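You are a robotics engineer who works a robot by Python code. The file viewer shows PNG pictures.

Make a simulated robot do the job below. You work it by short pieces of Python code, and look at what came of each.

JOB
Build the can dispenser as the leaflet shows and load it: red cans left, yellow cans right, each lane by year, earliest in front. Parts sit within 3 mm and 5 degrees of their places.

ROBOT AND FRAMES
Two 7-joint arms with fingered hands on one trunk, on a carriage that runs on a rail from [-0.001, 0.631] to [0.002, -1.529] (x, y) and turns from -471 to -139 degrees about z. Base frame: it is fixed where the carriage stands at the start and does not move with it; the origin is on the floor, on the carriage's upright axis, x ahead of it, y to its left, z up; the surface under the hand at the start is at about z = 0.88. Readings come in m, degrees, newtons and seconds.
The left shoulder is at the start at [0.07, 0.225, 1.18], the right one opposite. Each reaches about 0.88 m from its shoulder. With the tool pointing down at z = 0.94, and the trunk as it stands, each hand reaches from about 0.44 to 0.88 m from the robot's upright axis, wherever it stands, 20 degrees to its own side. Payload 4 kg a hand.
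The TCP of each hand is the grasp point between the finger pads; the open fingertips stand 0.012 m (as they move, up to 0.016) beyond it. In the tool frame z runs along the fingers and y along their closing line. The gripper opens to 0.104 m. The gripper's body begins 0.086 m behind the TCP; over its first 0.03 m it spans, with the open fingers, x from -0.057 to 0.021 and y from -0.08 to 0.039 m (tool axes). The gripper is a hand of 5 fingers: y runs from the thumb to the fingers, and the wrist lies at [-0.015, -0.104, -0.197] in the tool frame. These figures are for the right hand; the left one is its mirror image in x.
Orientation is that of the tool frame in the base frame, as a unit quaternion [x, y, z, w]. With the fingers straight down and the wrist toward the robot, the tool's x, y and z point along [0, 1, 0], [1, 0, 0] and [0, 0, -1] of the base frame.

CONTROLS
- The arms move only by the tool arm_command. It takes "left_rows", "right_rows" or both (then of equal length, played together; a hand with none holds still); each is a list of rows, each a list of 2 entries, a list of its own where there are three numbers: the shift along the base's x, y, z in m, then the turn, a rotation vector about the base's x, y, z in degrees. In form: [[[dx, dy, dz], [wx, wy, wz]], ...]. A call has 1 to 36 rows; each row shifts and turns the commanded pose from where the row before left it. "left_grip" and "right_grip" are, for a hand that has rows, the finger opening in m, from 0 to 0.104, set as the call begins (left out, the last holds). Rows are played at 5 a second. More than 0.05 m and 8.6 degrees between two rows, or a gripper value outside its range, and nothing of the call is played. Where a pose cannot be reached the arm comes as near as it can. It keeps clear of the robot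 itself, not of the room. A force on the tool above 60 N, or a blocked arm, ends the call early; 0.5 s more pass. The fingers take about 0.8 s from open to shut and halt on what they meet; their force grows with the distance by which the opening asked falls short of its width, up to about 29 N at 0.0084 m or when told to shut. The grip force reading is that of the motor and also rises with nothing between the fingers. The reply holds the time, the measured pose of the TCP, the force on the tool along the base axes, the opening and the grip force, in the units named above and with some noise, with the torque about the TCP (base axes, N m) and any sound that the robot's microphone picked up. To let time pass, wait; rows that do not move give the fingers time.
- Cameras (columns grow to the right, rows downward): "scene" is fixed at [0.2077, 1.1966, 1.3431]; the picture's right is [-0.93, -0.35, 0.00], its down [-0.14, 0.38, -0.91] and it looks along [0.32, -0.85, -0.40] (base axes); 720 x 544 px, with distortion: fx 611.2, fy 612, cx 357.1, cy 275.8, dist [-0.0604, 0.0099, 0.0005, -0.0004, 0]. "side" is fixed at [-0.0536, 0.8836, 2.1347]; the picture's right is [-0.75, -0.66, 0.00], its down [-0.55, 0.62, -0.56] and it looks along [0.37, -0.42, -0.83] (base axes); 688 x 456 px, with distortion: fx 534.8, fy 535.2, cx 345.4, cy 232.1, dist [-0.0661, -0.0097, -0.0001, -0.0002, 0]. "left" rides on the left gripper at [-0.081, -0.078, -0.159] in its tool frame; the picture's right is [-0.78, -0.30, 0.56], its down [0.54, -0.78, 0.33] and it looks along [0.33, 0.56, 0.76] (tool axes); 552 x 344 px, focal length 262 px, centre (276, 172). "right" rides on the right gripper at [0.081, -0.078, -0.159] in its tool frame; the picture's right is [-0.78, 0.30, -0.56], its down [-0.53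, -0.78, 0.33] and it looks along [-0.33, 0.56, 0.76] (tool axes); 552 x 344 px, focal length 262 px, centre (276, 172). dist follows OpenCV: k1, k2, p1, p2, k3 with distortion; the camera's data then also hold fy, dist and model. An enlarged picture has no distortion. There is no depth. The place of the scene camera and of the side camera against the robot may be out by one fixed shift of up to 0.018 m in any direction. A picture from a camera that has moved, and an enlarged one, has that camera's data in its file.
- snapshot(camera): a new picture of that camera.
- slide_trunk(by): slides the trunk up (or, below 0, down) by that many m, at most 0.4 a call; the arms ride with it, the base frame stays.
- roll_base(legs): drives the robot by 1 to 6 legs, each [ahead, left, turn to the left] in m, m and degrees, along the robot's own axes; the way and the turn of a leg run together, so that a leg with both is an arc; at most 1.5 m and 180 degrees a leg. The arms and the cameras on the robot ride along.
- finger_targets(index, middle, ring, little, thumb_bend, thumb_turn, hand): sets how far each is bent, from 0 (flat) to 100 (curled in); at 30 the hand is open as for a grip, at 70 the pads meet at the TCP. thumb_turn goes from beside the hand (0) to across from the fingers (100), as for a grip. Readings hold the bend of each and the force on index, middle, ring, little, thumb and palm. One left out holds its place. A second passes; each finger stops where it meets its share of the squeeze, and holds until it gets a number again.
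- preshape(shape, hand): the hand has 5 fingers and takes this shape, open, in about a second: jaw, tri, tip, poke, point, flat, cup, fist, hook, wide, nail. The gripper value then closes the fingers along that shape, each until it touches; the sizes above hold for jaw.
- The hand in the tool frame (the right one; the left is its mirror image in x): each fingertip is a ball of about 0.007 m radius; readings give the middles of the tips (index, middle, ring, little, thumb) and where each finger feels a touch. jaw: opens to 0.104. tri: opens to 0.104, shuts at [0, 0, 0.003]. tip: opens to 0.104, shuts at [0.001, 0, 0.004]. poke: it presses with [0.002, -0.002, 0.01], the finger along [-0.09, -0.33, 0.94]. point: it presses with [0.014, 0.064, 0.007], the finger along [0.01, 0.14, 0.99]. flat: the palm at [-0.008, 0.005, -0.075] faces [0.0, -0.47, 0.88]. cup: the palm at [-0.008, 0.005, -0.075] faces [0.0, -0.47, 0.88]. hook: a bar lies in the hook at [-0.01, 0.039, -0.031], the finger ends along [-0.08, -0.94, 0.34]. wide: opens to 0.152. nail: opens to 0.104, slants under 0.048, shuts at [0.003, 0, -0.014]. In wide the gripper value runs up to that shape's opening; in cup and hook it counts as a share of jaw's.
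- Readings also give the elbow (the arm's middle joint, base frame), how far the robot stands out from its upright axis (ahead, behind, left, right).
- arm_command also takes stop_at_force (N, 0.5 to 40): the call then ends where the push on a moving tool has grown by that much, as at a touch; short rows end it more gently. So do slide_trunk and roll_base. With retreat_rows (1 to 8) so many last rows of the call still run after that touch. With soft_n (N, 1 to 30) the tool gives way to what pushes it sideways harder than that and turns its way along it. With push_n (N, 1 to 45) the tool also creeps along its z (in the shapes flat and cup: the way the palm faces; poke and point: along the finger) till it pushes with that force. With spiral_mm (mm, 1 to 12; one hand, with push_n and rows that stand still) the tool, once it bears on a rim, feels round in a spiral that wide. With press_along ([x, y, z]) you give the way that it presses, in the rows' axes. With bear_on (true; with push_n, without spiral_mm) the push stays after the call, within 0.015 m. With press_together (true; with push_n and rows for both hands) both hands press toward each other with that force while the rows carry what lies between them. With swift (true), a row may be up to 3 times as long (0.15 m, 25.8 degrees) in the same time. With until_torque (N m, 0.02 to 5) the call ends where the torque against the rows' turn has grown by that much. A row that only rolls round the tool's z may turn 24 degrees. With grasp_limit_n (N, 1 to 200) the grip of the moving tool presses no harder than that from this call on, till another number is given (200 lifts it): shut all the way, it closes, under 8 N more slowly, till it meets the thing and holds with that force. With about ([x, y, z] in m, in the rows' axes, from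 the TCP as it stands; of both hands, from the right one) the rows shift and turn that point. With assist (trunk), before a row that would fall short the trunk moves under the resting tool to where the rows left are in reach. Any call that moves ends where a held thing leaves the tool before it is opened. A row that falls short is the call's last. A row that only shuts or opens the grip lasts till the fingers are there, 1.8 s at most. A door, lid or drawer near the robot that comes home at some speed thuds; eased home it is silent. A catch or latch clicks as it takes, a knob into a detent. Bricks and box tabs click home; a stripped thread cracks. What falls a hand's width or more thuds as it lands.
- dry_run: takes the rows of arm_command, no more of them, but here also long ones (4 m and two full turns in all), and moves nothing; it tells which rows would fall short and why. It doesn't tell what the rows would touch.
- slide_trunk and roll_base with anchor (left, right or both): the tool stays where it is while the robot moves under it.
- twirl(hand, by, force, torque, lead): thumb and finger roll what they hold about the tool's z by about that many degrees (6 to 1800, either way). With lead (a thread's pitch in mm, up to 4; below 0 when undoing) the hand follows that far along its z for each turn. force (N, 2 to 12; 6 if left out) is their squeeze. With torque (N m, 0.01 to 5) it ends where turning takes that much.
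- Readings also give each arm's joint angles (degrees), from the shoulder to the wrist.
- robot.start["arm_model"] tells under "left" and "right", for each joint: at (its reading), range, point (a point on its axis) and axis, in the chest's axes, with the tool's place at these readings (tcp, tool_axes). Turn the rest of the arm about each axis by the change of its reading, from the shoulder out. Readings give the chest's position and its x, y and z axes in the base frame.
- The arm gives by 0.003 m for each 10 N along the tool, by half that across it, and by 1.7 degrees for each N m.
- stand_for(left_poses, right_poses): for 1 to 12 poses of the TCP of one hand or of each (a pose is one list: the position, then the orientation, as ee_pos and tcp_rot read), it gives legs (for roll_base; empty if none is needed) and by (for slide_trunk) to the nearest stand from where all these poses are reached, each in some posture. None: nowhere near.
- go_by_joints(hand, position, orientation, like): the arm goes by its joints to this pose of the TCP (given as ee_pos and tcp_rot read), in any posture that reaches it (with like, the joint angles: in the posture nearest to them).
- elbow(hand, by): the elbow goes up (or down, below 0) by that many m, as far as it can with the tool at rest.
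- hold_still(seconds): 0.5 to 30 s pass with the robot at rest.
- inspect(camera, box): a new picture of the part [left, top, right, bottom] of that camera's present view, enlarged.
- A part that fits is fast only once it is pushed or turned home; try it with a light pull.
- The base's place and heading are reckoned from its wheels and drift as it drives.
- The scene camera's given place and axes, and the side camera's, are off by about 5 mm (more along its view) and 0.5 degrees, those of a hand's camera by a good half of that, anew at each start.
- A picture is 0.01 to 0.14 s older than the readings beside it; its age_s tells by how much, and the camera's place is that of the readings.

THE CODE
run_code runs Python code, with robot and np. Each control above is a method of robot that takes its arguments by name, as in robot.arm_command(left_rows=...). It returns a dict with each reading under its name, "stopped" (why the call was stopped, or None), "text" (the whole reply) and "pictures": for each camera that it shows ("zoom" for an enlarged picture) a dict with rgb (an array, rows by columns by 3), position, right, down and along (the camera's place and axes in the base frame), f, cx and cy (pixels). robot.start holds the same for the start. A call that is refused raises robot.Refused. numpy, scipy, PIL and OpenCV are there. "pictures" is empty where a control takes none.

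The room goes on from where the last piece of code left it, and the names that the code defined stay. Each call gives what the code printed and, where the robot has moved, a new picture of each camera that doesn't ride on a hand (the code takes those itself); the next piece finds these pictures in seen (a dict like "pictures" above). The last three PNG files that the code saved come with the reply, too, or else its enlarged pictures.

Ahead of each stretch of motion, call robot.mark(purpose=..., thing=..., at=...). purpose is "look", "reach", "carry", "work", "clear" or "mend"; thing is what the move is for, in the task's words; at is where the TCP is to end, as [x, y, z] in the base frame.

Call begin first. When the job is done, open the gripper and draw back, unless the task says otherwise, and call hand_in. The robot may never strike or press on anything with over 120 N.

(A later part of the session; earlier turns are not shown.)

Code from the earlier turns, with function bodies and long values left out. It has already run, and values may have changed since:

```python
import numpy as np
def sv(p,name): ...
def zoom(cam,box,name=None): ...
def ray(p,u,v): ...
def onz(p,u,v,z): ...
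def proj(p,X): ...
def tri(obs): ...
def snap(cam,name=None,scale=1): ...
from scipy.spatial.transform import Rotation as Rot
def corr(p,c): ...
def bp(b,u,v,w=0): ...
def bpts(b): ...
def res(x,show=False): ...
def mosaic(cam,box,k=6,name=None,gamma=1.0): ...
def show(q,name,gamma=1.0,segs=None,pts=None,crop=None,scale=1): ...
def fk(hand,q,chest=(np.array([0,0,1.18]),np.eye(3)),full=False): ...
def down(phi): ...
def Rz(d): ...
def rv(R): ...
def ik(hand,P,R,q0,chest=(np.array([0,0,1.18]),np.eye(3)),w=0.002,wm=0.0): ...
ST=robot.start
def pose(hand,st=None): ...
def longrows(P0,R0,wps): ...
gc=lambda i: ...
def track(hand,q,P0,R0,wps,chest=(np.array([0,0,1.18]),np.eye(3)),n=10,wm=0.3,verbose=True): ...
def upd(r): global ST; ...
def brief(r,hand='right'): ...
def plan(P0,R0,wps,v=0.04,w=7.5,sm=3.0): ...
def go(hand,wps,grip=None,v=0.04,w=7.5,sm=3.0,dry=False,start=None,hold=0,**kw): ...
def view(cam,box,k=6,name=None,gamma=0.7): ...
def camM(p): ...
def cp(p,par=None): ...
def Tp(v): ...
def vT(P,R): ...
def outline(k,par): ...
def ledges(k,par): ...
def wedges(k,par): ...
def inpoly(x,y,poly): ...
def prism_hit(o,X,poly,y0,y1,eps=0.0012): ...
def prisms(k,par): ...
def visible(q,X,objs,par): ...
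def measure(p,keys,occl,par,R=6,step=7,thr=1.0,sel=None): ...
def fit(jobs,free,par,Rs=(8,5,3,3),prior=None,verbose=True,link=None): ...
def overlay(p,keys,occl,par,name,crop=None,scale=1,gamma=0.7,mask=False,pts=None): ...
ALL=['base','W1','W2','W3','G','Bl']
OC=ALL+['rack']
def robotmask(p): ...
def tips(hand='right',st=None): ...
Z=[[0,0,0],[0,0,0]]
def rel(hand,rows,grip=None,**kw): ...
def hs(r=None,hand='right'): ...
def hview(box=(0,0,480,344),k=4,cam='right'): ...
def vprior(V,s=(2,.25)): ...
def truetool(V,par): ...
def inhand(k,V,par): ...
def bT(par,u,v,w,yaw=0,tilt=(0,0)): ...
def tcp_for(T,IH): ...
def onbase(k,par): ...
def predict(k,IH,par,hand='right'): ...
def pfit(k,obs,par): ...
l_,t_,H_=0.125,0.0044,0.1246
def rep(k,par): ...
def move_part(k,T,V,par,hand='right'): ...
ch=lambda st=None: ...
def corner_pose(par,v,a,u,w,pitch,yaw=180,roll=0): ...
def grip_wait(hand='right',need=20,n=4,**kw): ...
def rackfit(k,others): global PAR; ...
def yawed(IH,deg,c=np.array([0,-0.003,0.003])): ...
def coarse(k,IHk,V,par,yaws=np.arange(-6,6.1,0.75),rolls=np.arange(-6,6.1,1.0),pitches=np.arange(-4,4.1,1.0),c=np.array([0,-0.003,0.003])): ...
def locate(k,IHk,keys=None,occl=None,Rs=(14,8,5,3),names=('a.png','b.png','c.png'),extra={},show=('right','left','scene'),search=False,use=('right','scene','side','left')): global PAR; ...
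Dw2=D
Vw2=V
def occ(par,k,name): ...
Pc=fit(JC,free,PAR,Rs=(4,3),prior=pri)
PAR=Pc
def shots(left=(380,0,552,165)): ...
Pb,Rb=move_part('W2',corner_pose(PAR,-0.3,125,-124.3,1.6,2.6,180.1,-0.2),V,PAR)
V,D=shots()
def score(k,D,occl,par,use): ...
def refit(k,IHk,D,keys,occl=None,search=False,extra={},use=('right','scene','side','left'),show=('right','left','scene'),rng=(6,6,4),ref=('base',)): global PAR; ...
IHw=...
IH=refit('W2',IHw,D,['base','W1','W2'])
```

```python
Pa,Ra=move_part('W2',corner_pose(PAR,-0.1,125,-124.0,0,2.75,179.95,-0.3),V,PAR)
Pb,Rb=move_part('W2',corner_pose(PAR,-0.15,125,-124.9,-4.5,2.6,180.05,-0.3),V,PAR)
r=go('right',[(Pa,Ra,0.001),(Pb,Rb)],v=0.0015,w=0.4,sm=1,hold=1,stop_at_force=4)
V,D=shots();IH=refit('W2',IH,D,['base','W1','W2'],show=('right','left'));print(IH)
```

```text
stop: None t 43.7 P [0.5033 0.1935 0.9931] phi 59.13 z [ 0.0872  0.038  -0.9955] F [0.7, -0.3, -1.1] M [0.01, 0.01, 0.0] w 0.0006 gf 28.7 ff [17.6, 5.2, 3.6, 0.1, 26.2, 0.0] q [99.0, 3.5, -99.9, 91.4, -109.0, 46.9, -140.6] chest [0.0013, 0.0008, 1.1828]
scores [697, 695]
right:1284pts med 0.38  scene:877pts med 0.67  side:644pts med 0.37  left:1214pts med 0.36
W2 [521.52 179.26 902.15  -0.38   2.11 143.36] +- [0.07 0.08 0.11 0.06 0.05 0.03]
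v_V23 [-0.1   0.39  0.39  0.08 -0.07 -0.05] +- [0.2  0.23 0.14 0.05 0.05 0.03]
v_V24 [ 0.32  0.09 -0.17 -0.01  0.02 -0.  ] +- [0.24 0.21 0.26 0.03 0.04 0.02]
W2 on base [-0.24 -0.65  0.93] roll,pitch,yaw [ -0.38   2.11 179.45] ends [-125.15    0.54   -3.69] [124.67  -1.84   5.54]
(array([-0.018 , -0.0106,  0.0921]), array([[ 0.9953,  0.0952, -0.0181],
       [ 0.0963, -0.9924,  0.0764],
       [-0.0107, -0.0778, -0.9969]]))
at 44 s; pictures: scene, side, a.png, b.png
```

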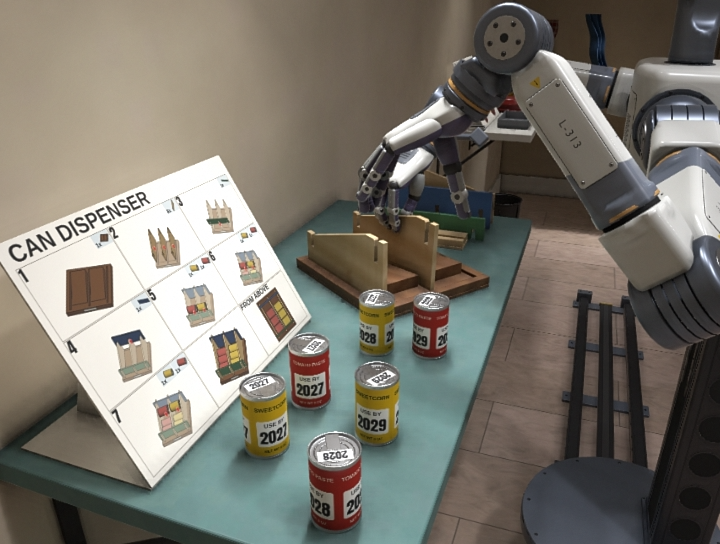

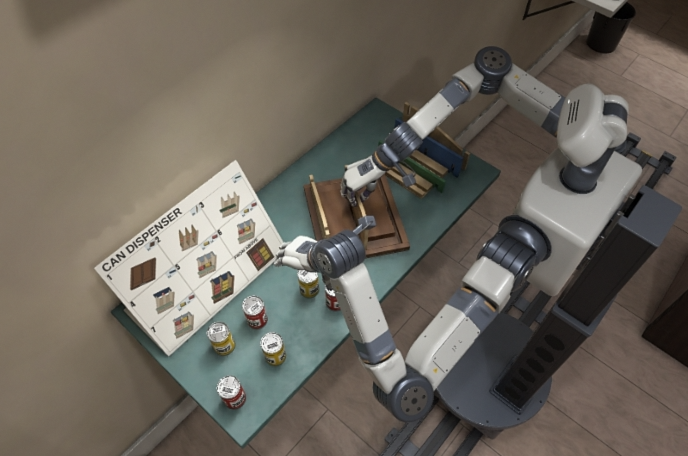

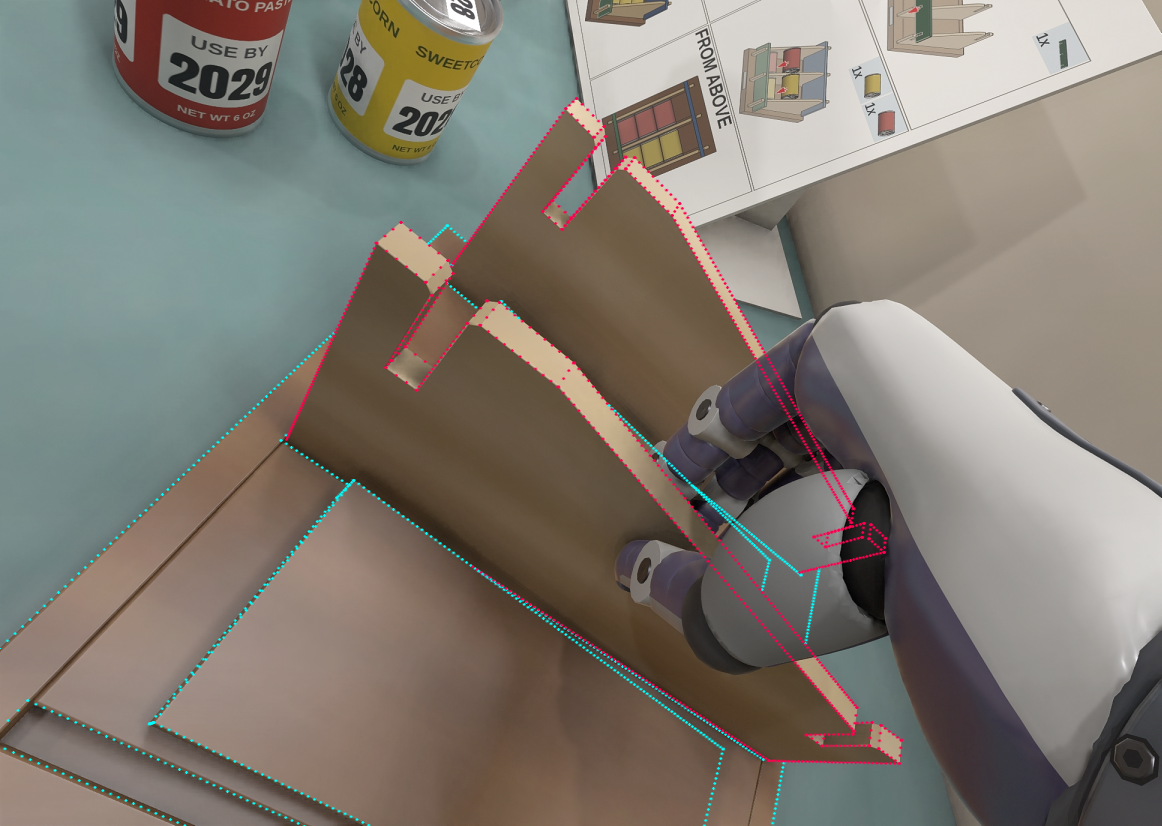

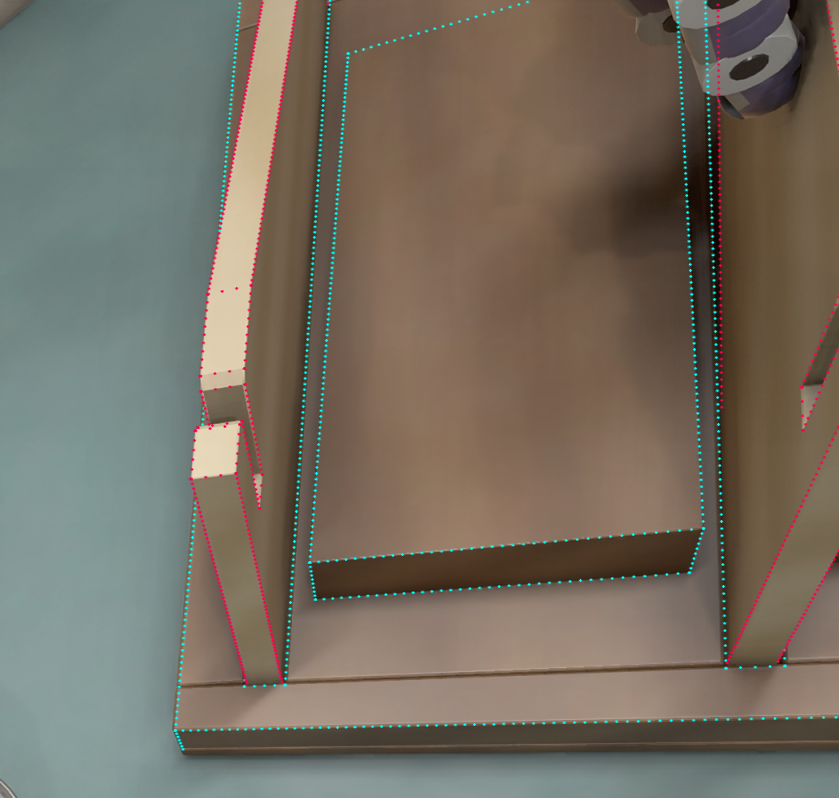

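```python
def seat(k,v,V,yaw=180.1):
    Pa,Ra=move_part(k,corner_pose(PAR,v,125,-125.0,-7,2.1,yaw,-0.2),V,PAR)
    Pb,Rb=move_part(k,corner_pose(PAR,v,125,-125.0,-12,1.9,yaw,-0.1),V,PAR)
    Pc,Rc=move_part(k,corner_pose(PAR,v,125,-125.0,-18,0,yaw,0),V,PAR)
    return [(Pa,Ra),(Pb,Rb),(Pc,Rc)]
w=seat('W2',0,V)
robot.mark(purpose='work',thing='press the second wall home in its groove',at=[float(x) for x in w[-1][0]])
r=go('right',w,v=0.002,w=0.5,sm=1,hold=2,stop_at_force=8)
V,D=shots();IH=refit('W2',IH,D,['base','W1','W2'],show=('right','scene'));print(IH)
```

```text
stop: None t 46.5 P [0.5066 0.1918 0.9783] phi 59.87 z [ 0.05    0.0548 -0.9972] F [0.9, -0.5, 4.6] M [-0.01, 0.01, -0.01] w 0.0006 gf 28.9 ff [18.0, 5.6, 3.0, 0.0, 27.1, 0.0] q [96.7, 3.9, -100.2, 89.6, -107.2, 44.7, -143.8] chest [0.0009, 0.0004, 1.1828]
scores [175, 629]
right:1205pts med 0.34  scene:857pts med 0.64  side:602pts med 0.33  left:1183pts med 0.35
W2 [521.8  179.8  886.61   0.39   0.03 143.9 ] +- [0.07 0.11 0.11 0.06 0.05 0.03]
v_V25 [-0.73 -0.42 -0.56  0.06 -0.    0.01] +- [0.18 0.21 0.14 0.05 0.04 0.02]
v_V26 [ 0.24  0.09 -0.06 -0.02  0.03  0.01] +- [0.25 0.22 0.27 0.04 0.04 0.02]
W2 on base [ -0.33  -0.05 -14.61] roll,pitch,yaw [  0.39   0.03 180.  ] ends [-125.33   -0.05  -14.68] [124.67  -0.05 -14.54]
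(array([-0.0183, -0.0089,  0.0911]), array([[ 0.9946,  0.1029, -0.0153],
       [ 0.1038, -0.9913,  0.0803],
       [-0.0069, -0.0815, -0.9967]]))
at 47 s; pictures: scene, side, a.png, b.png
```

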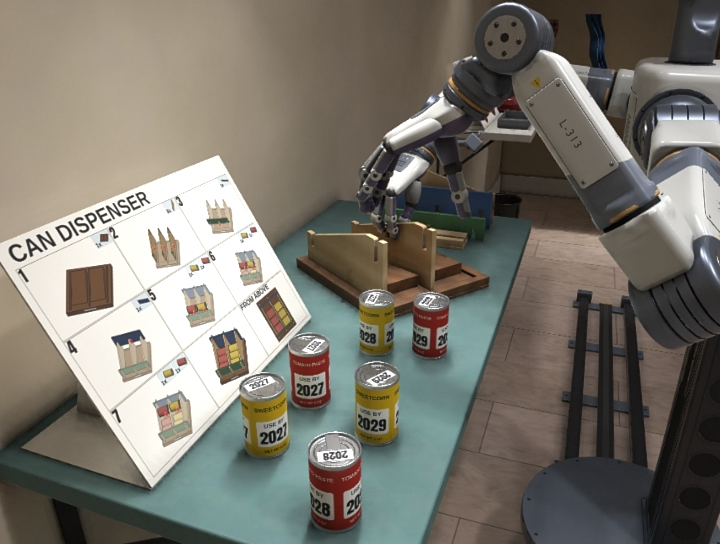

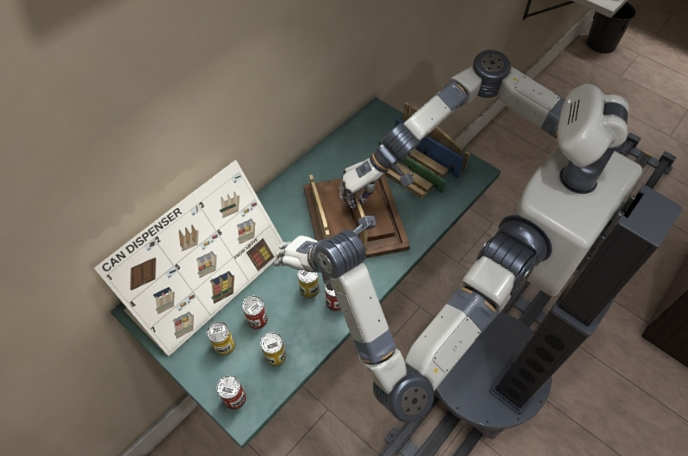

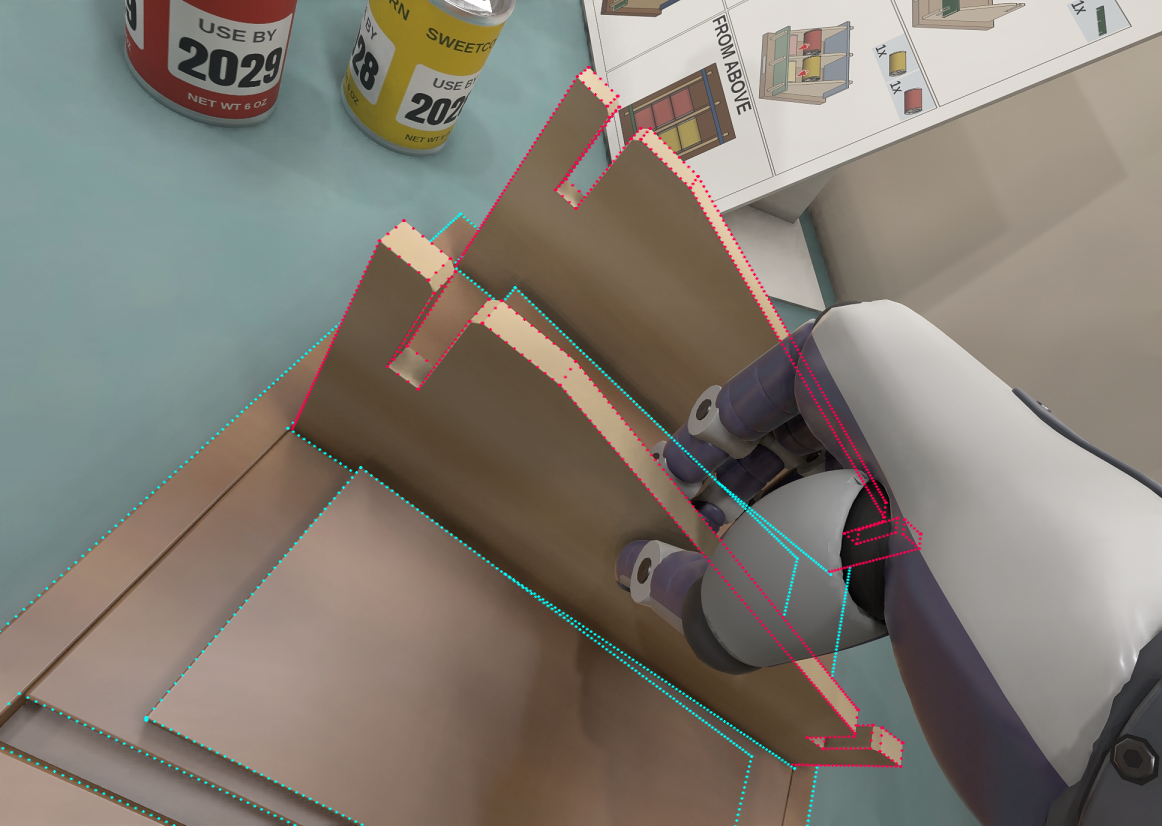

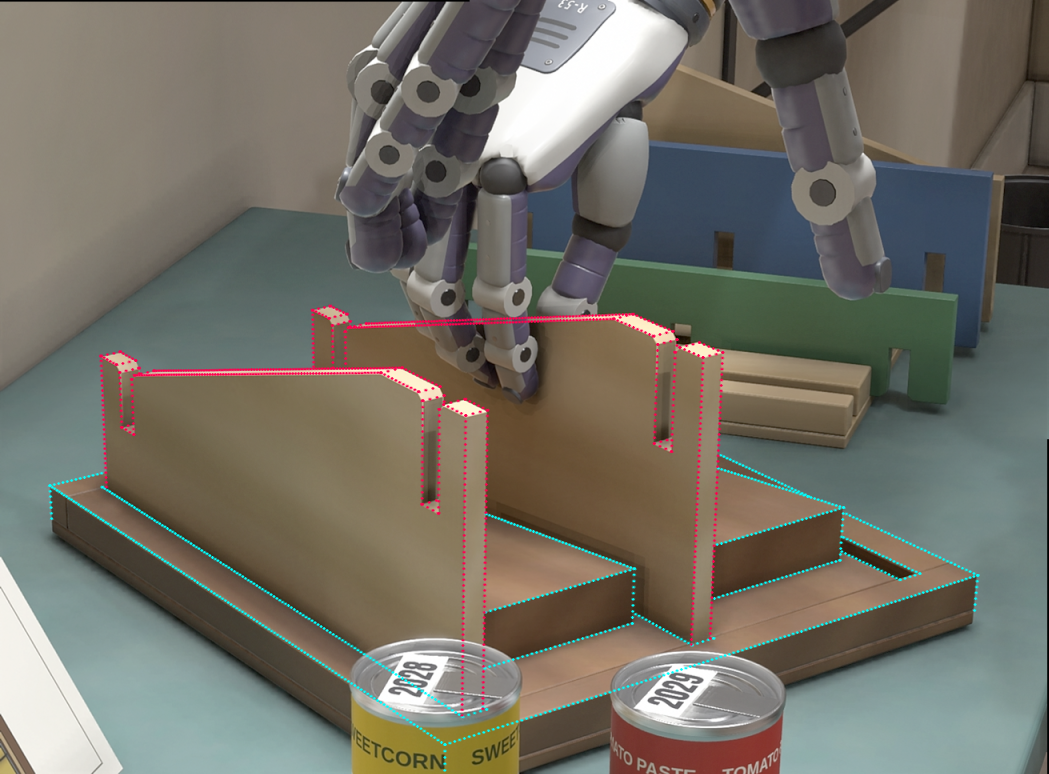

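```python
IH2=IH
PAR['W2']=vT(*bT(PAR,-0.33,-0.05,-14.4,180))
robot.mark(purpose='clear',thing='second wall',at=[0.507,0.192,1.05])
r=rel('right',[Z],grip=0.032)
P0,R0=pose('right')
wps=[(P0+[0,0,0.07],R0,0.03),(np.array([0.52,0.0,1.07]),down(-15)),(np.array([0.528,-0.1922,1.05]),down(-90)),(np.array([0.528,-0.1922,1.025]),down(-90),0.02)]
txt=robot.dry_run(right_rows=longrows(P0,R0,plan(P0,R0,wps)))['text'].split('\n')[0];print(txt)
if 'every row' in txt and max(r['right_finger forces'])<1:
    robot.mark(purpose='reach',thing='third wall',at=[0.528,-0.1922,0.9765])
    r=go('right',wps)
    V=hview();PAR=fit([(V,['W3','G','Bl'],OC)],{'v_'+V['id']:None},PAR,Rs=(20,10,5,3),prior=vprior(V,(1,.12)))
    print(truetool(V,PAR));overlay(V,ALL,OC,PAR,'a.png',scale=0.6,pts=tips())
```

```text
stop: None t 48.6 P [0.5066 0.1919 0.9782] phi 59.87 z [ 0.0494  0.0529 -0.9974] F [-0.4, -0.3, 0.3] M [0.02, -0.01, -0.02] w 0.0343 gf 0.1 ff [0.0, 0.1, 0.0, 0.0, 0.1, 0.1] q [96.7, 3.9, -100.2, 89.7, -107.2, 44.8, -143.8] chest [0.0012, 0.0008, 1.1828]
every row is in reach
stop: None t 54.3 P [ 0.5295 -0.1918  1.0211] phi -90.23 z [-0.    -0.002 -1.   ] F [-0.1, 0.4, -0.3] M [0.02, 0.0, 0.04] w 0.0346 gf 0.1 ff [0.0, 0.0, 0.0, 0.1, 0.1, 0.1] q [118.5, 23.5, -121.9, 97.2, -81.9, 102.3, -26.8] chest [0.0001, -0.0011, 1.1803]
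right:758pts med 0.43
v_V27 [-0.43 -0.01  0.57 -0.13 -0.01 -0.16] +- [0.27 0.25 0.23 0.05 0.07 0.03]
(array([ 0.5289, -0.192 ,  1.0218]), array([[ 1.    , -0.0067,  0.0001],
       [-0.0067, -1.    , -0.0043],
       [ 0.0002,  0.0042, -1.    ]]))
at 54 s; pictures: scene, side, a.png
```

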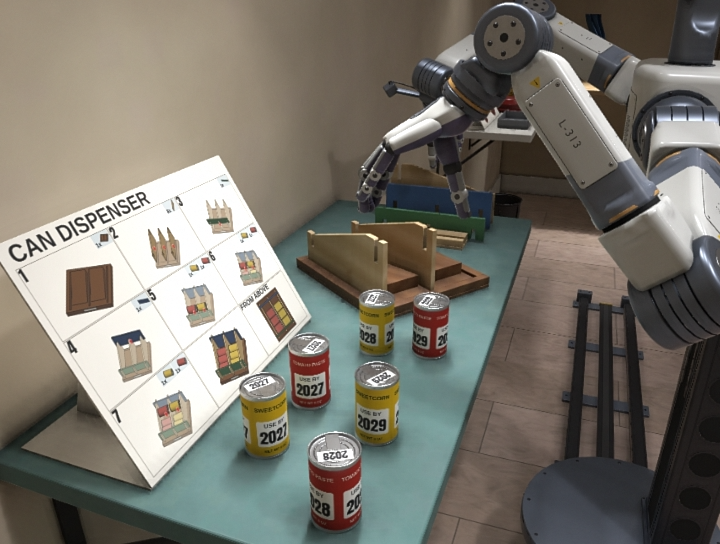

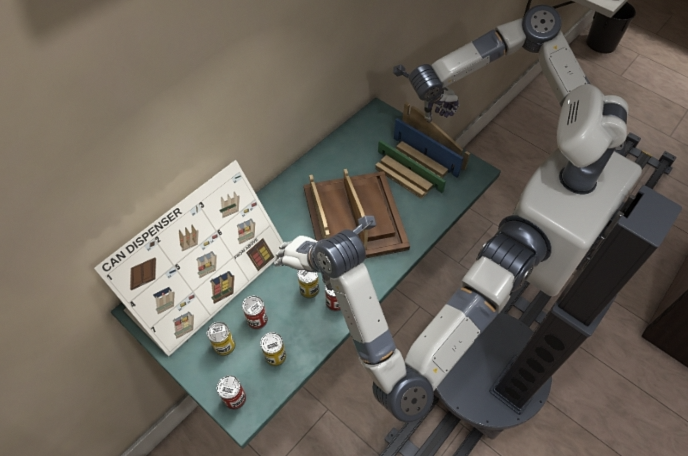

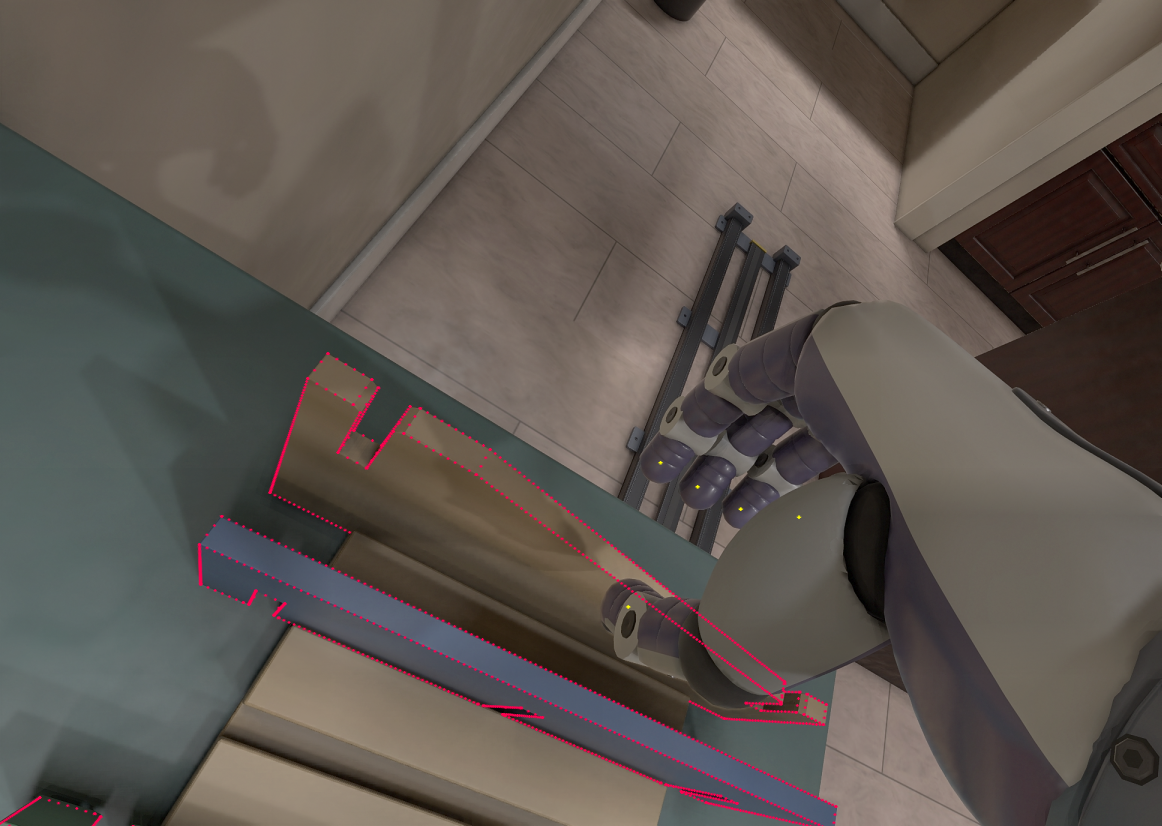

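```python
P0,R0=pose('right')
r=go('right',[(P0+[-0.002,-0.0005,-0.0455],down(-89.9))],v=0.018,sm=2)
if not r['stopped'] and max(r['right_finger forces'])<1: r=grip_wait()
V,IH=rackfit('W3',['G','Bl'])
IHp=(IH2[0]+[IH[0][0]+0.018,0,IH[0][2]-0.0915],IH2[1])
Pg,Rg=tcp_for(bT(PAR,0,-102.2,31,180,(0,1)),IHp)
P0,R0=pose('right')
wps=[(P0+[0,0,0.025],R0,0.012),(P0+[0,0.002,0.115],R0,0.03),(np.array([0.49,-0.07,1.12]),down(-25)),(Pg+[0,0,0.09],Rg),(Pg,Rg,0.025)]
ps=go('right',wps,dry=True);print(Pg,Rg)
w2=wps+[(Pg-[0,0,0.046],Rg)]
print(robot.dry_run(right_rows=longrows(P0,R0,[w[:2] for w in w2]))['text'].split('\n')[0])
_=track('right',np.array(ST['right_joint angles']),P0,R0,[w[:2] for w in w2],ch(),n=5)
```

```text
stop: None t 55.8 P [ 0.526  -0.1923  0.9772] phi -89.54 z [-0.002 -0.    -1.   ] F [0.4, 0.2, 0.3] M [-0.01, -0.04, 0.0] w 0.0346 gf 0.1 ff [0.0, 0.0, 0.0, 0.0, 0.1, 0.0] q [114.6, 22.7, -124.4, 98.6, -84.7, 98.1, -23.8] chest [0.0005, 0.0004, 1.1844]
stop: None t 57.9 P [ 0.5263 -0.1923  0.977 ] phi -89.43 z [-0.002 -0.    -1.   ] F [1.0, -0.2, 0.7] M [-0.05, 0.02, 0.15] w 0.0017 gf 29.0 ff [13.8, 8.6, 5.6, 0.0, 28.0, 0.0] q [114.6, 22.7, -124.4, 98.6, -84.8, 98.1, -24.0] chest [0.0007, 0.0004, 1.1844]
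{'contact_force': [1.0, -0.2, 0.7], 'mean force': [0.03, -0.14, 0.09], 'gripper_width': 0.0017, 'grasp_force': 29.0, 'bend': [70.0, 70.0, 70.0, 71.0, 67.0, 100.0], 'finger forces': [13.8, 8.6, 5.6, 0.0, 28.0, 0.0], 'fingertips': [[0.0067, 0.0074, 0.0034], [-0.0102, 0.0069, 0.0036], [-0.0284, 0.0069, 0.0015], [-0.0432, 0.0038, -0.0122], [0.0008, -0.0098, 0.0031]], 'touch': [[0.0062, 0.0024, 0.0039], [-0.0092, 0.0027, 0.0044], [-0.0279, 0.0037, 0.001], None, [0.0003, -0.0063, 0.003]]}
right:523pts med 0.47
v_V28 [-1.51  0.29  0.38 -0.14 -0.09 -0.06] +- [0.59 0.38 0.72 0.09 0.15 0.04]
right:400pts med 0.21
W3 [ 509.44 -188.1   886.48    1.24   -0.24   -0.64] +- [0.1  0.11 0.2  0.09 0.06 0.04]
(array([-0.0155, -0.0046,  0.091 ]), array([[ 0.9998,  0.0201, -0.0049],
       [ 0.0202, -0.9995,  0.024 ],
       [-0.0044, -0.0241, -0.9997]]))
32 rows: every row is in reach
[0.4466 0.108  1.0226] [[-0.8639  0.4991  0.0676]
 [ 0.5026  0.863   0.0516]
 [-0.0326  0.0785 -0.9964]]
every row is in reach
[ 0.526 -0.192  1.002] [ 118.   23. -125.   99.  -82.   99.  -26.] 0.0 16.2 elbow [ 0.36 -0.34  1.32]
[ 0.526 -0.19   1.092] [ 129.   22. -125.   96.  -74.  103.  -33.] 0.0 11.8 elbow [ 0.33 -0.33  1.38]
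[ 0.49 -0.07  1.12] [ 132.   23. -111.  114.  -91.   85.  -70.] 0.0 29.6 elbow [ 0.31 -0.34  1.4 ]
[0.447 0.108 1.113] [ 115.   19.  -96.  110.  -93.   51. -141.] 0.0 30.5 elbow [ 0.37 -0.32  1.32]
[0.447 0.108 1.023] [ 107.   19. -102.  114. -109.   46. -133.] 0.0 30.3 elbow [ 0.39 -0.31  1.27]
[0.447 0.108 0.977] [ 101.   18. -105.  114. -118.   45. -129.] 0.0 30.2 elbow [ 0.39 -0.31  1.24]
at 58 s; pictures: scene, side, a.png
```

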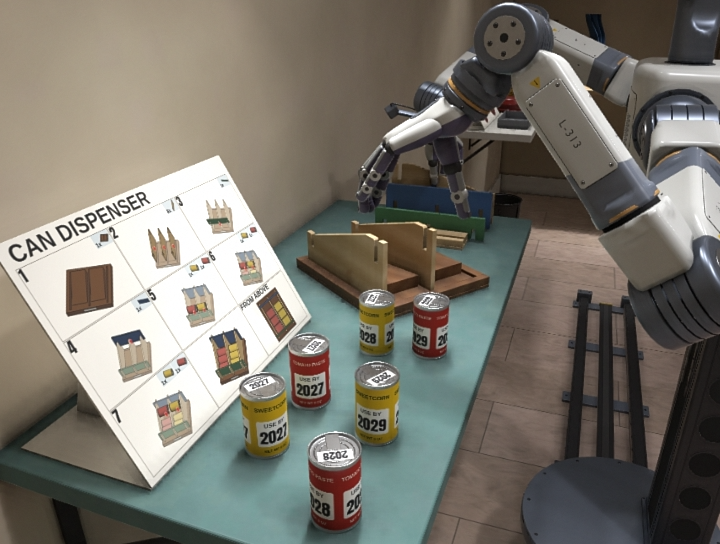

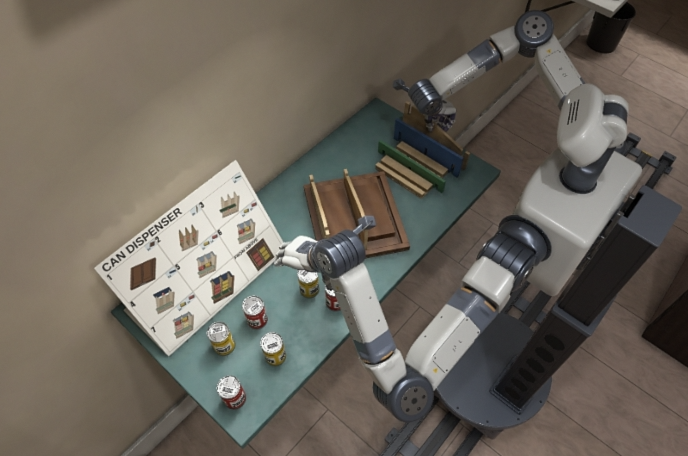

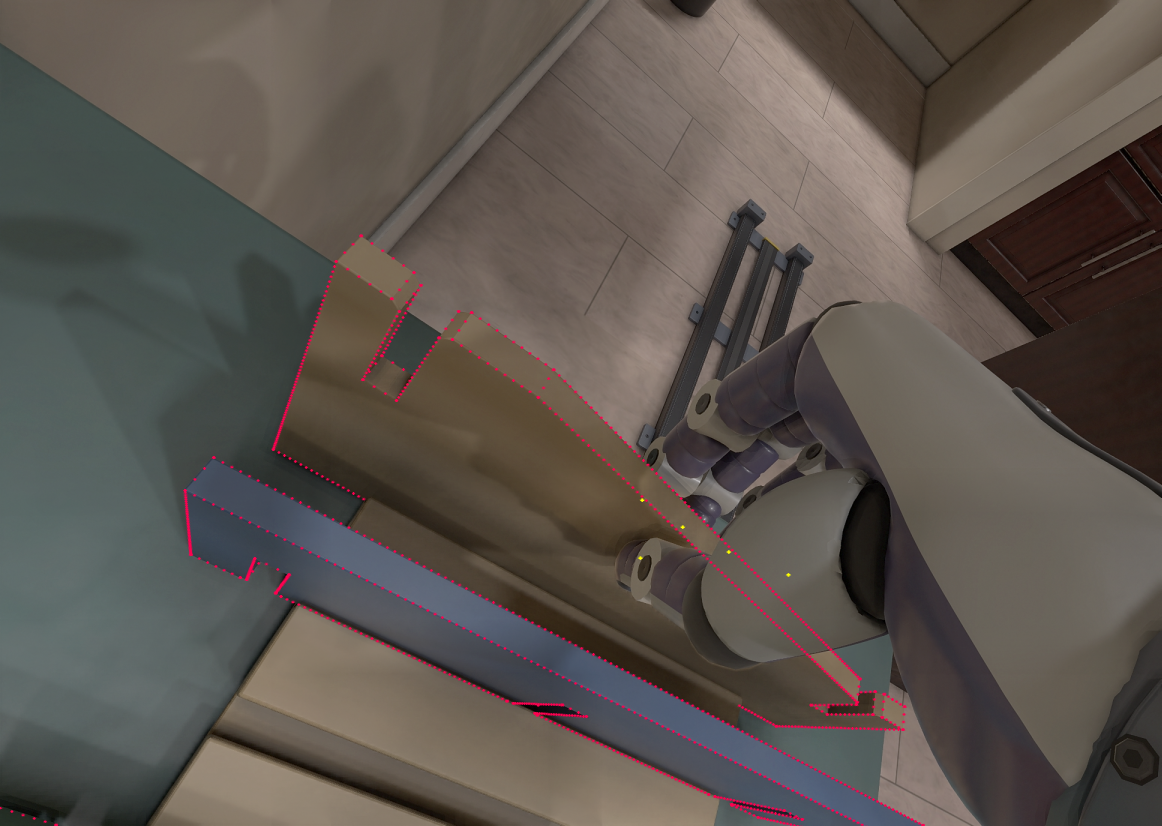

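```python
robot.mark(purpose='carry',thing='third wall to the left-hand groove of the base',at=[float(x) for x in Pg-[0,0,0.045]])
r=go('right',wps);hs()
V,D=shots();IH=refit('W3',IHp,D,['base','W1','W2','W3'],search=True,use=('right','scene','side'),show=('right','side','scene'),ref=('base','W1','W2'));print(IH)
```

```text
stop: None t 64.7 P [0.4469 0.1081 1.0223] phi 59.66 z [ 0.066   0.0525 -0.9964] F [-0.6, -0.1, -0.4] M [0.02, 0.01, 0.01] w 0.0001 gf 28.7 ff [17.0, 7.4, 3.3, 0.0, 27.7, 0.0] q [108.1, 18.2, -103.3, 113.4, -108.6, 45.0, -132.0] chest [-0.0002, -0.0007, 1.1814]
{'contact_force': [-0.6, -0.1, -0.4], 'gripper_width': 0.0001, 'grasp_force': 28.7, 'bend': [68.0, 70.0, 71.0, 71.0, 68.0, 100.0], 'finger forces': [17.0, 7.4, 3.3, 0.0, 27.7, 0.0], 'fingertips': [[0.0059, 0.0081, 0.0035], [-0.0102, 0.0069, 0.0036], [-0.0273, 0.005, -0.0003], [-0.0432, 0.0038, -0.0122], [0.0006, -0.0098, 0.0032]], 'touch': [[0.0065, 0.0047, 0.0039], [-0.0092, 0.0028, 0.0031], [-0.0262, -0.0015, -0.0007], None, [0.0006, -0.0044, 0.0033]]}
coarse [(np.float64(5.94), np.float64(4.5), np.float64(4.0), np.float64(0.0)), (np.float64(5.94), np.float64(5.25), np.float64(1.0), np.float64(0.0))]
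scores [99, 103, 149, 261]
right:1304pts med 0.28  scene:1126pts med 0.62  side:757pts med 0.36
W3 [463.37  96.01 930.55  -0.83   3.03 138.24] +- [0.08 0.1  0.12 0.07 0.06 0.04]
v_V29 [ 1.25  0.86  0.01  0.08 -0.07 -0.1 ] +- [0.21 0.27 0.18 0.05 0.04 0.03]
v_V30 [0. 0. 0. 0. 0. 0.] +- [0.7  0.7  0.7  0.07 0.07 0.07]
W3 on base [   1.82 -102.18   29.33] roll,pitch,yaw [ -0.83   3.03 174.34] ends [-122.4   -89.86   22.73] [ 126.04 -114.49   35.93]
(array([-0.0167, -0.011 ,  0.0919]), array([[ 0.9808,  0.1935,  0.0239],
       [ 0.1912, -0.9786,  0.0766],
       [ 0.0383, -0.0706, -0.9968]]))
at 65 s; pictures: scene, side, a.png, b.png, c.png
```

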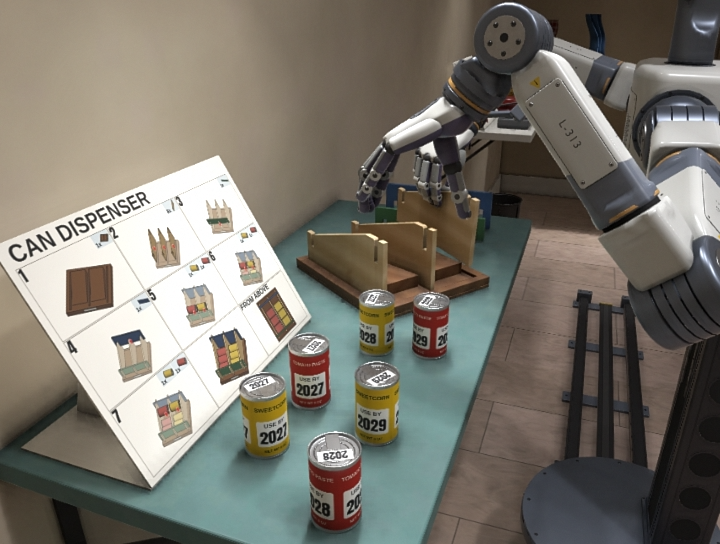

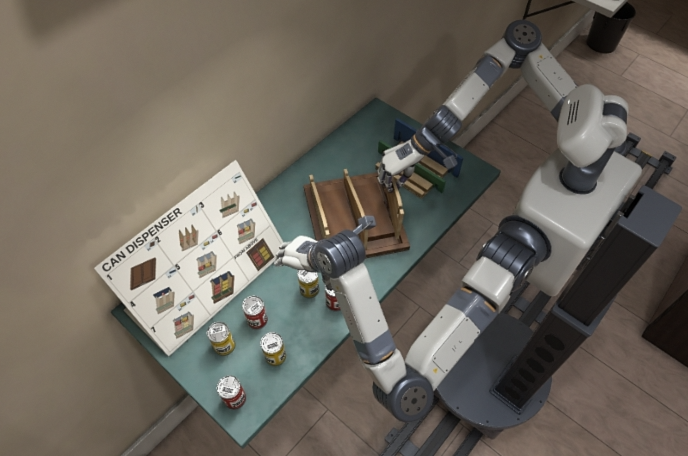

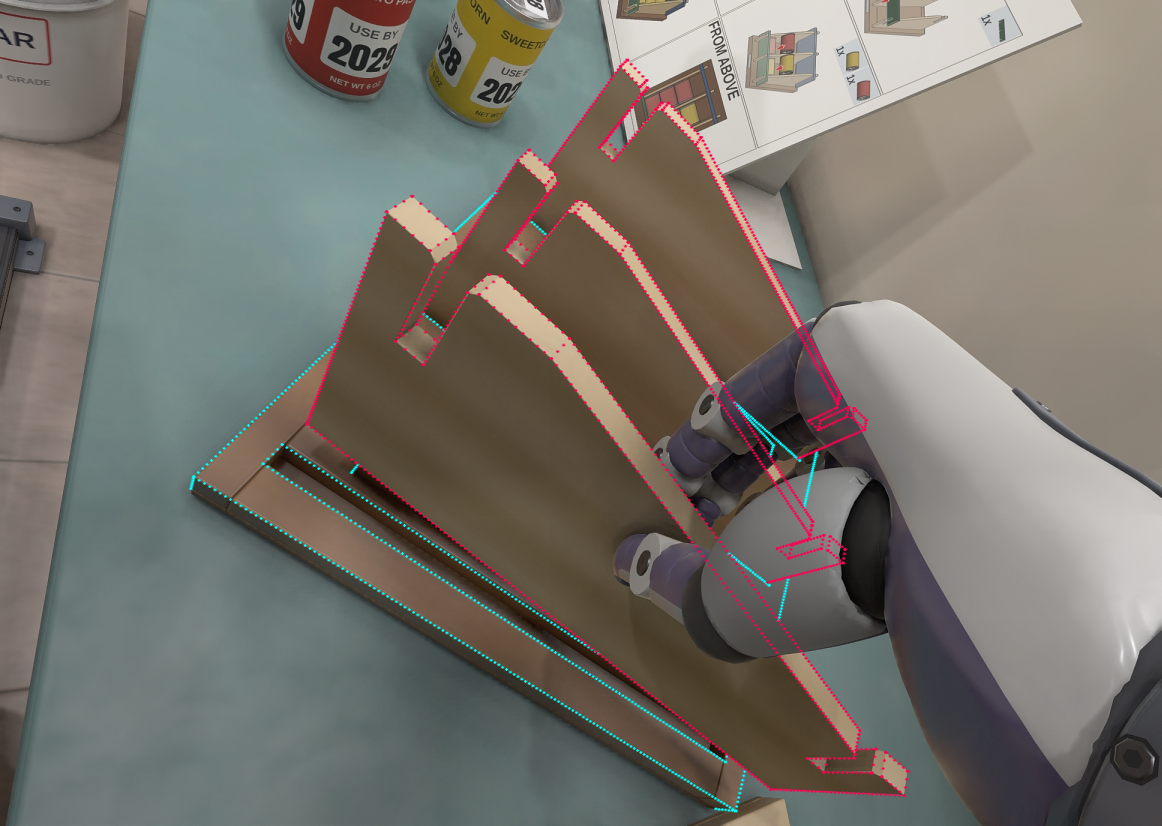

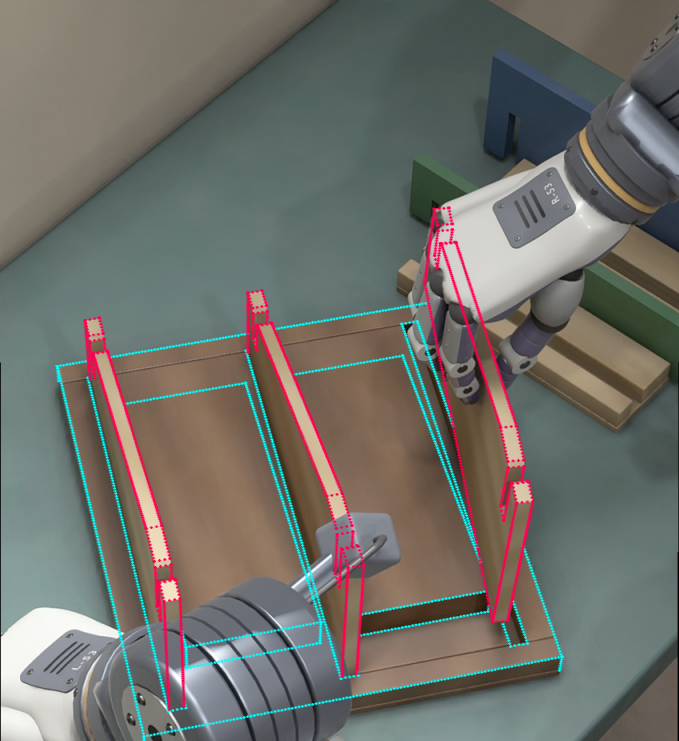

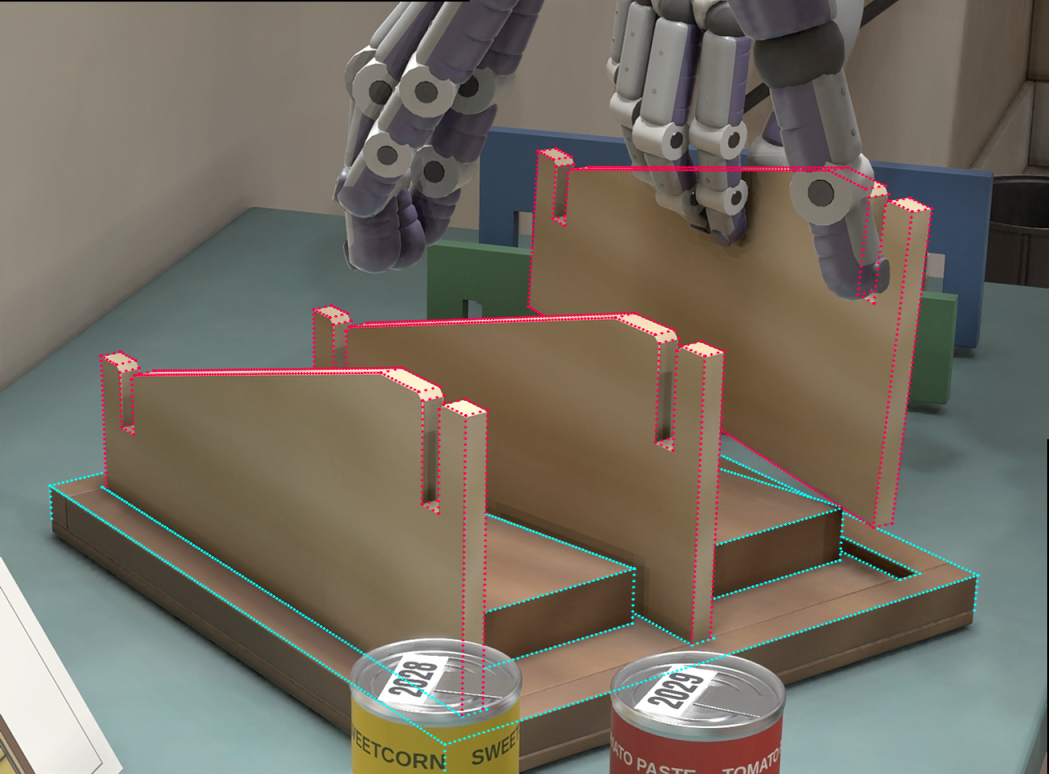

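```python
Pa,Ra=move_part('W3',corner_pose(PAR,-102.0,125,-124,23.5,2.8,179.5,-0.3),V,PAR)
Pb,Rb=move_part('W3',corner_pose(PAR,-102.4,125,-124.3,2.5,2.5,180.3,0),V,PAR)
r=go('right',[(Pa,Ra),(Pb,Rb)],v=0.006,w=2,sm=2,hold=2)
K3=['base','W1','W2','W3'];kw3=dict(use=('right','scene','side'),show=('right','side'),ref=('base','W1','W2'))
V,D=shots();IH=refit('W3',IH,D,K3,search=True,rng=(2.25,2,1),**kw3);print(IH)
```

```text
stop: None t 67.1 P [0.4466 0.1073 1.0004] phi 65.42 z [ 0.046   0.0514 -0.9976] F [-0.2, 0.4, -0.7] M [0.01, 0.02, -0.01] w 0.0008 gf 28.2 ff [16.9, 7.7, 3.5, 0.0, 28.2, 0.0] q [105.5, 18.6, -104.4, 111.7, -105.2, 41.2, -141.6] chest [-0.0002, -0.0007, 1.1814]
coarse [(np.float64(7.25), np.float64(-0.75), np.float64(2.0), np.float64(0.0)), (np.float64(7.23), np.float64(-0.75), np.float64(2.0), np.float64(1.0))]
scores [178, 305, 278, 261]
right:958pts med 0.41  scene:1087pts med 0.70  side:732pts med 0.37
W3 [460.16  96.05 910.51  -0.51   1.69 145.62] +- [0.12 0.15 0.15 0.11 0.08 0.07]
v_V31 [-1.21  1.18 -0.71  0.12 -0.11 -0.01] +- [0.22 0.29 0.22 0.06 0.05 0.04]
v_V32 [0. 0. 0. 0. 0. 0.] +- [0.7  0.7  0.7  0.07 0.07 0.07]
W3 on base [  -0.79 -104.03    9.29] roll,pitch,yaw [  -0.51    1.69 -178.28] ends [-125.68 -107.78    5.6 ] [ 124.1  -100.29   12.97]
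(array([-0.0166, -0.0117,  0.0893]), array([[ 0.9857,  0.1685,  0.0094],
       [ 0.1675, -0.9837,  0.0648],
       [ 0.0201, -0.0623, -0.9979]]))
at 67 s; pictures: scene, side, a.png, b.png
```

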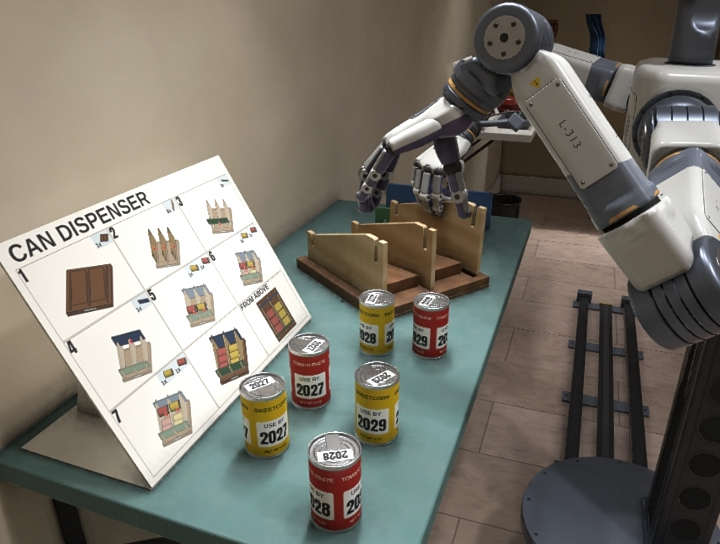

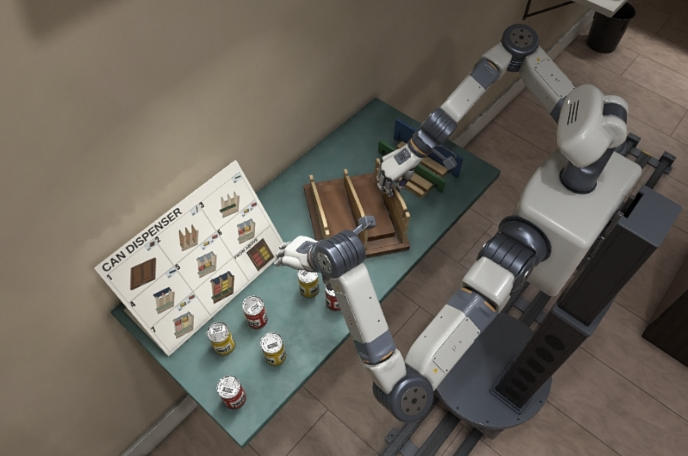

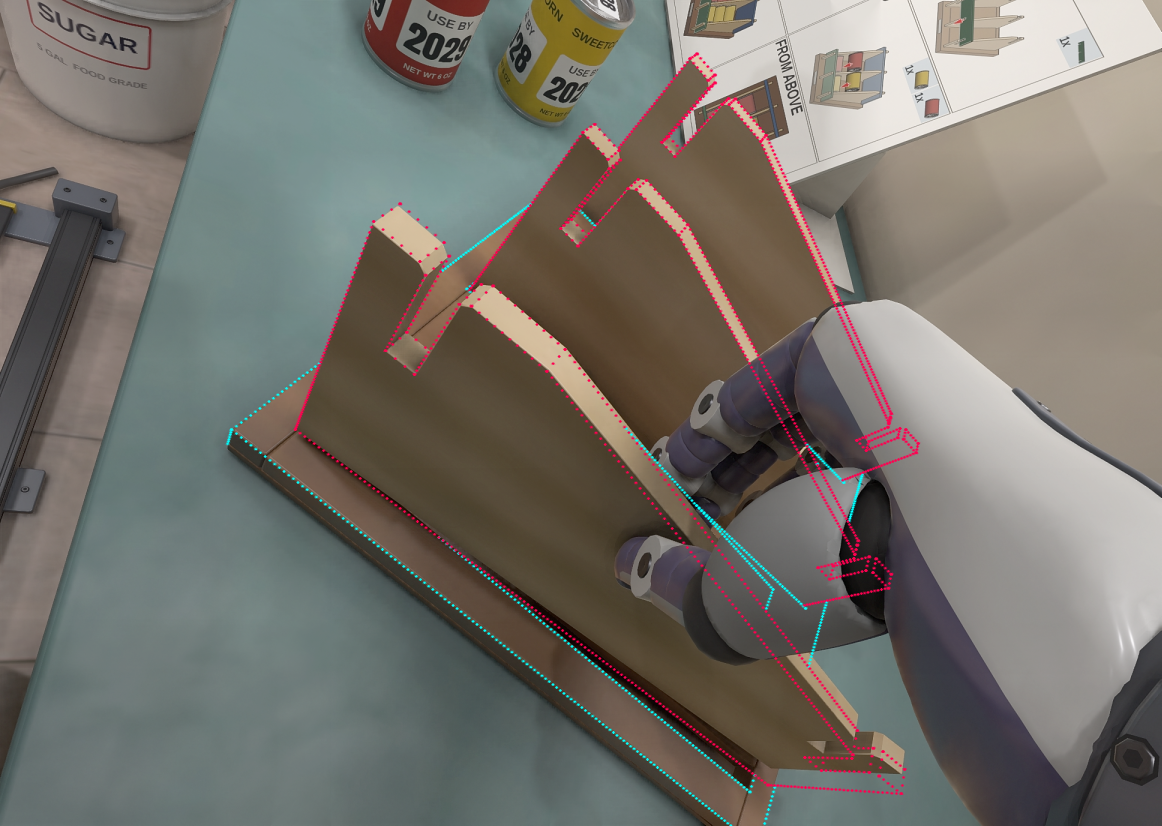

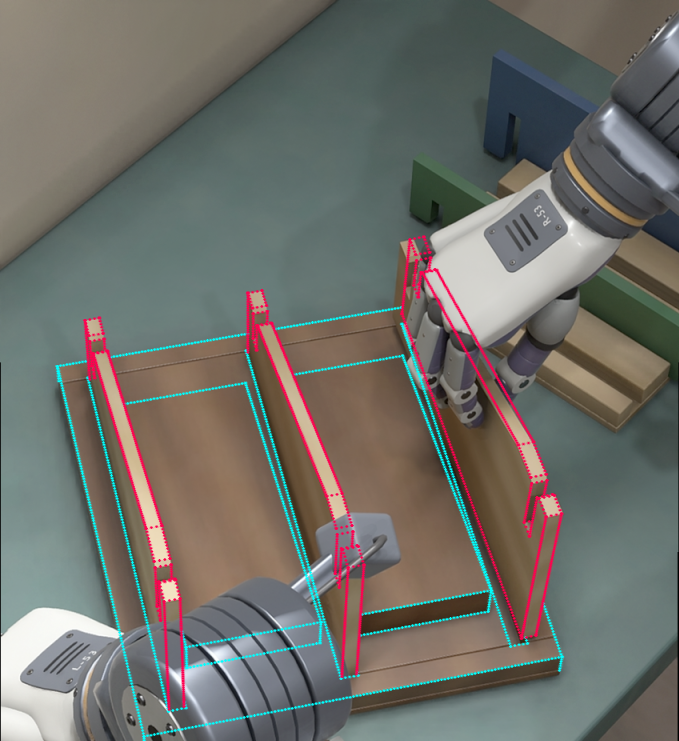

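```python
def pinit(k,V,pts,s=0.6):
    p2=pfit(k,[(V,X,np.array(uv)/s) for X,uv in pts],PAR);return inhand(k,V,p2)
h_=0.0716
I0=pinit('W3',V,[((l_,t_,H_),(373,222)),((l_,-t_,H_),(401,205)),((-l_,t_,0),(766,768)),((-l_,t_,h_),(903,772)),((l_,t_,0),(298,432))])
IH=refit('W3',I0,D,K3,**kw3);print(IH)
```

```text
pfit [462.4963  99.3019 908.4407   0.0735   2.0548 146.9685] 7.1
scores [709, 707]
right:1200pts med 0.30  scene:1128pts med 0.62  side:745pts med 0.38
W3 [462.06  99.05 910.07  -0.73   1.59 147.26] +- [0.09 0.11 0.12 0.07 0.06 0.05]
v_V31 [-1.02  1.03 -0.51  0.11 -0.07  0.02] +- [0.2  0.27 0.2  0.05 0.04 0.04]
v_V32 [0. 0. 0. 0. 0. 0.] +- [0.7  0.7  0.7  0.07 0.07 0.07]
W3 on base [  -1.03 -100.5     8.85] roll,pitch,yaw [  -0.73    1.59 -176.65] ends [-125.77 -107.81    5.38] [123.71 -93.18  12.33]
(array([-0.017 , -0.0081,  0.0901]), array([[ 0.99  ,  0.1407,  0.0086],
       [ 0.1399, -0.9884,  0.0595],
       [ 0.0169, -0.0577, -0.9982]]))
at 67 s; pictures: a.png, b.png
```

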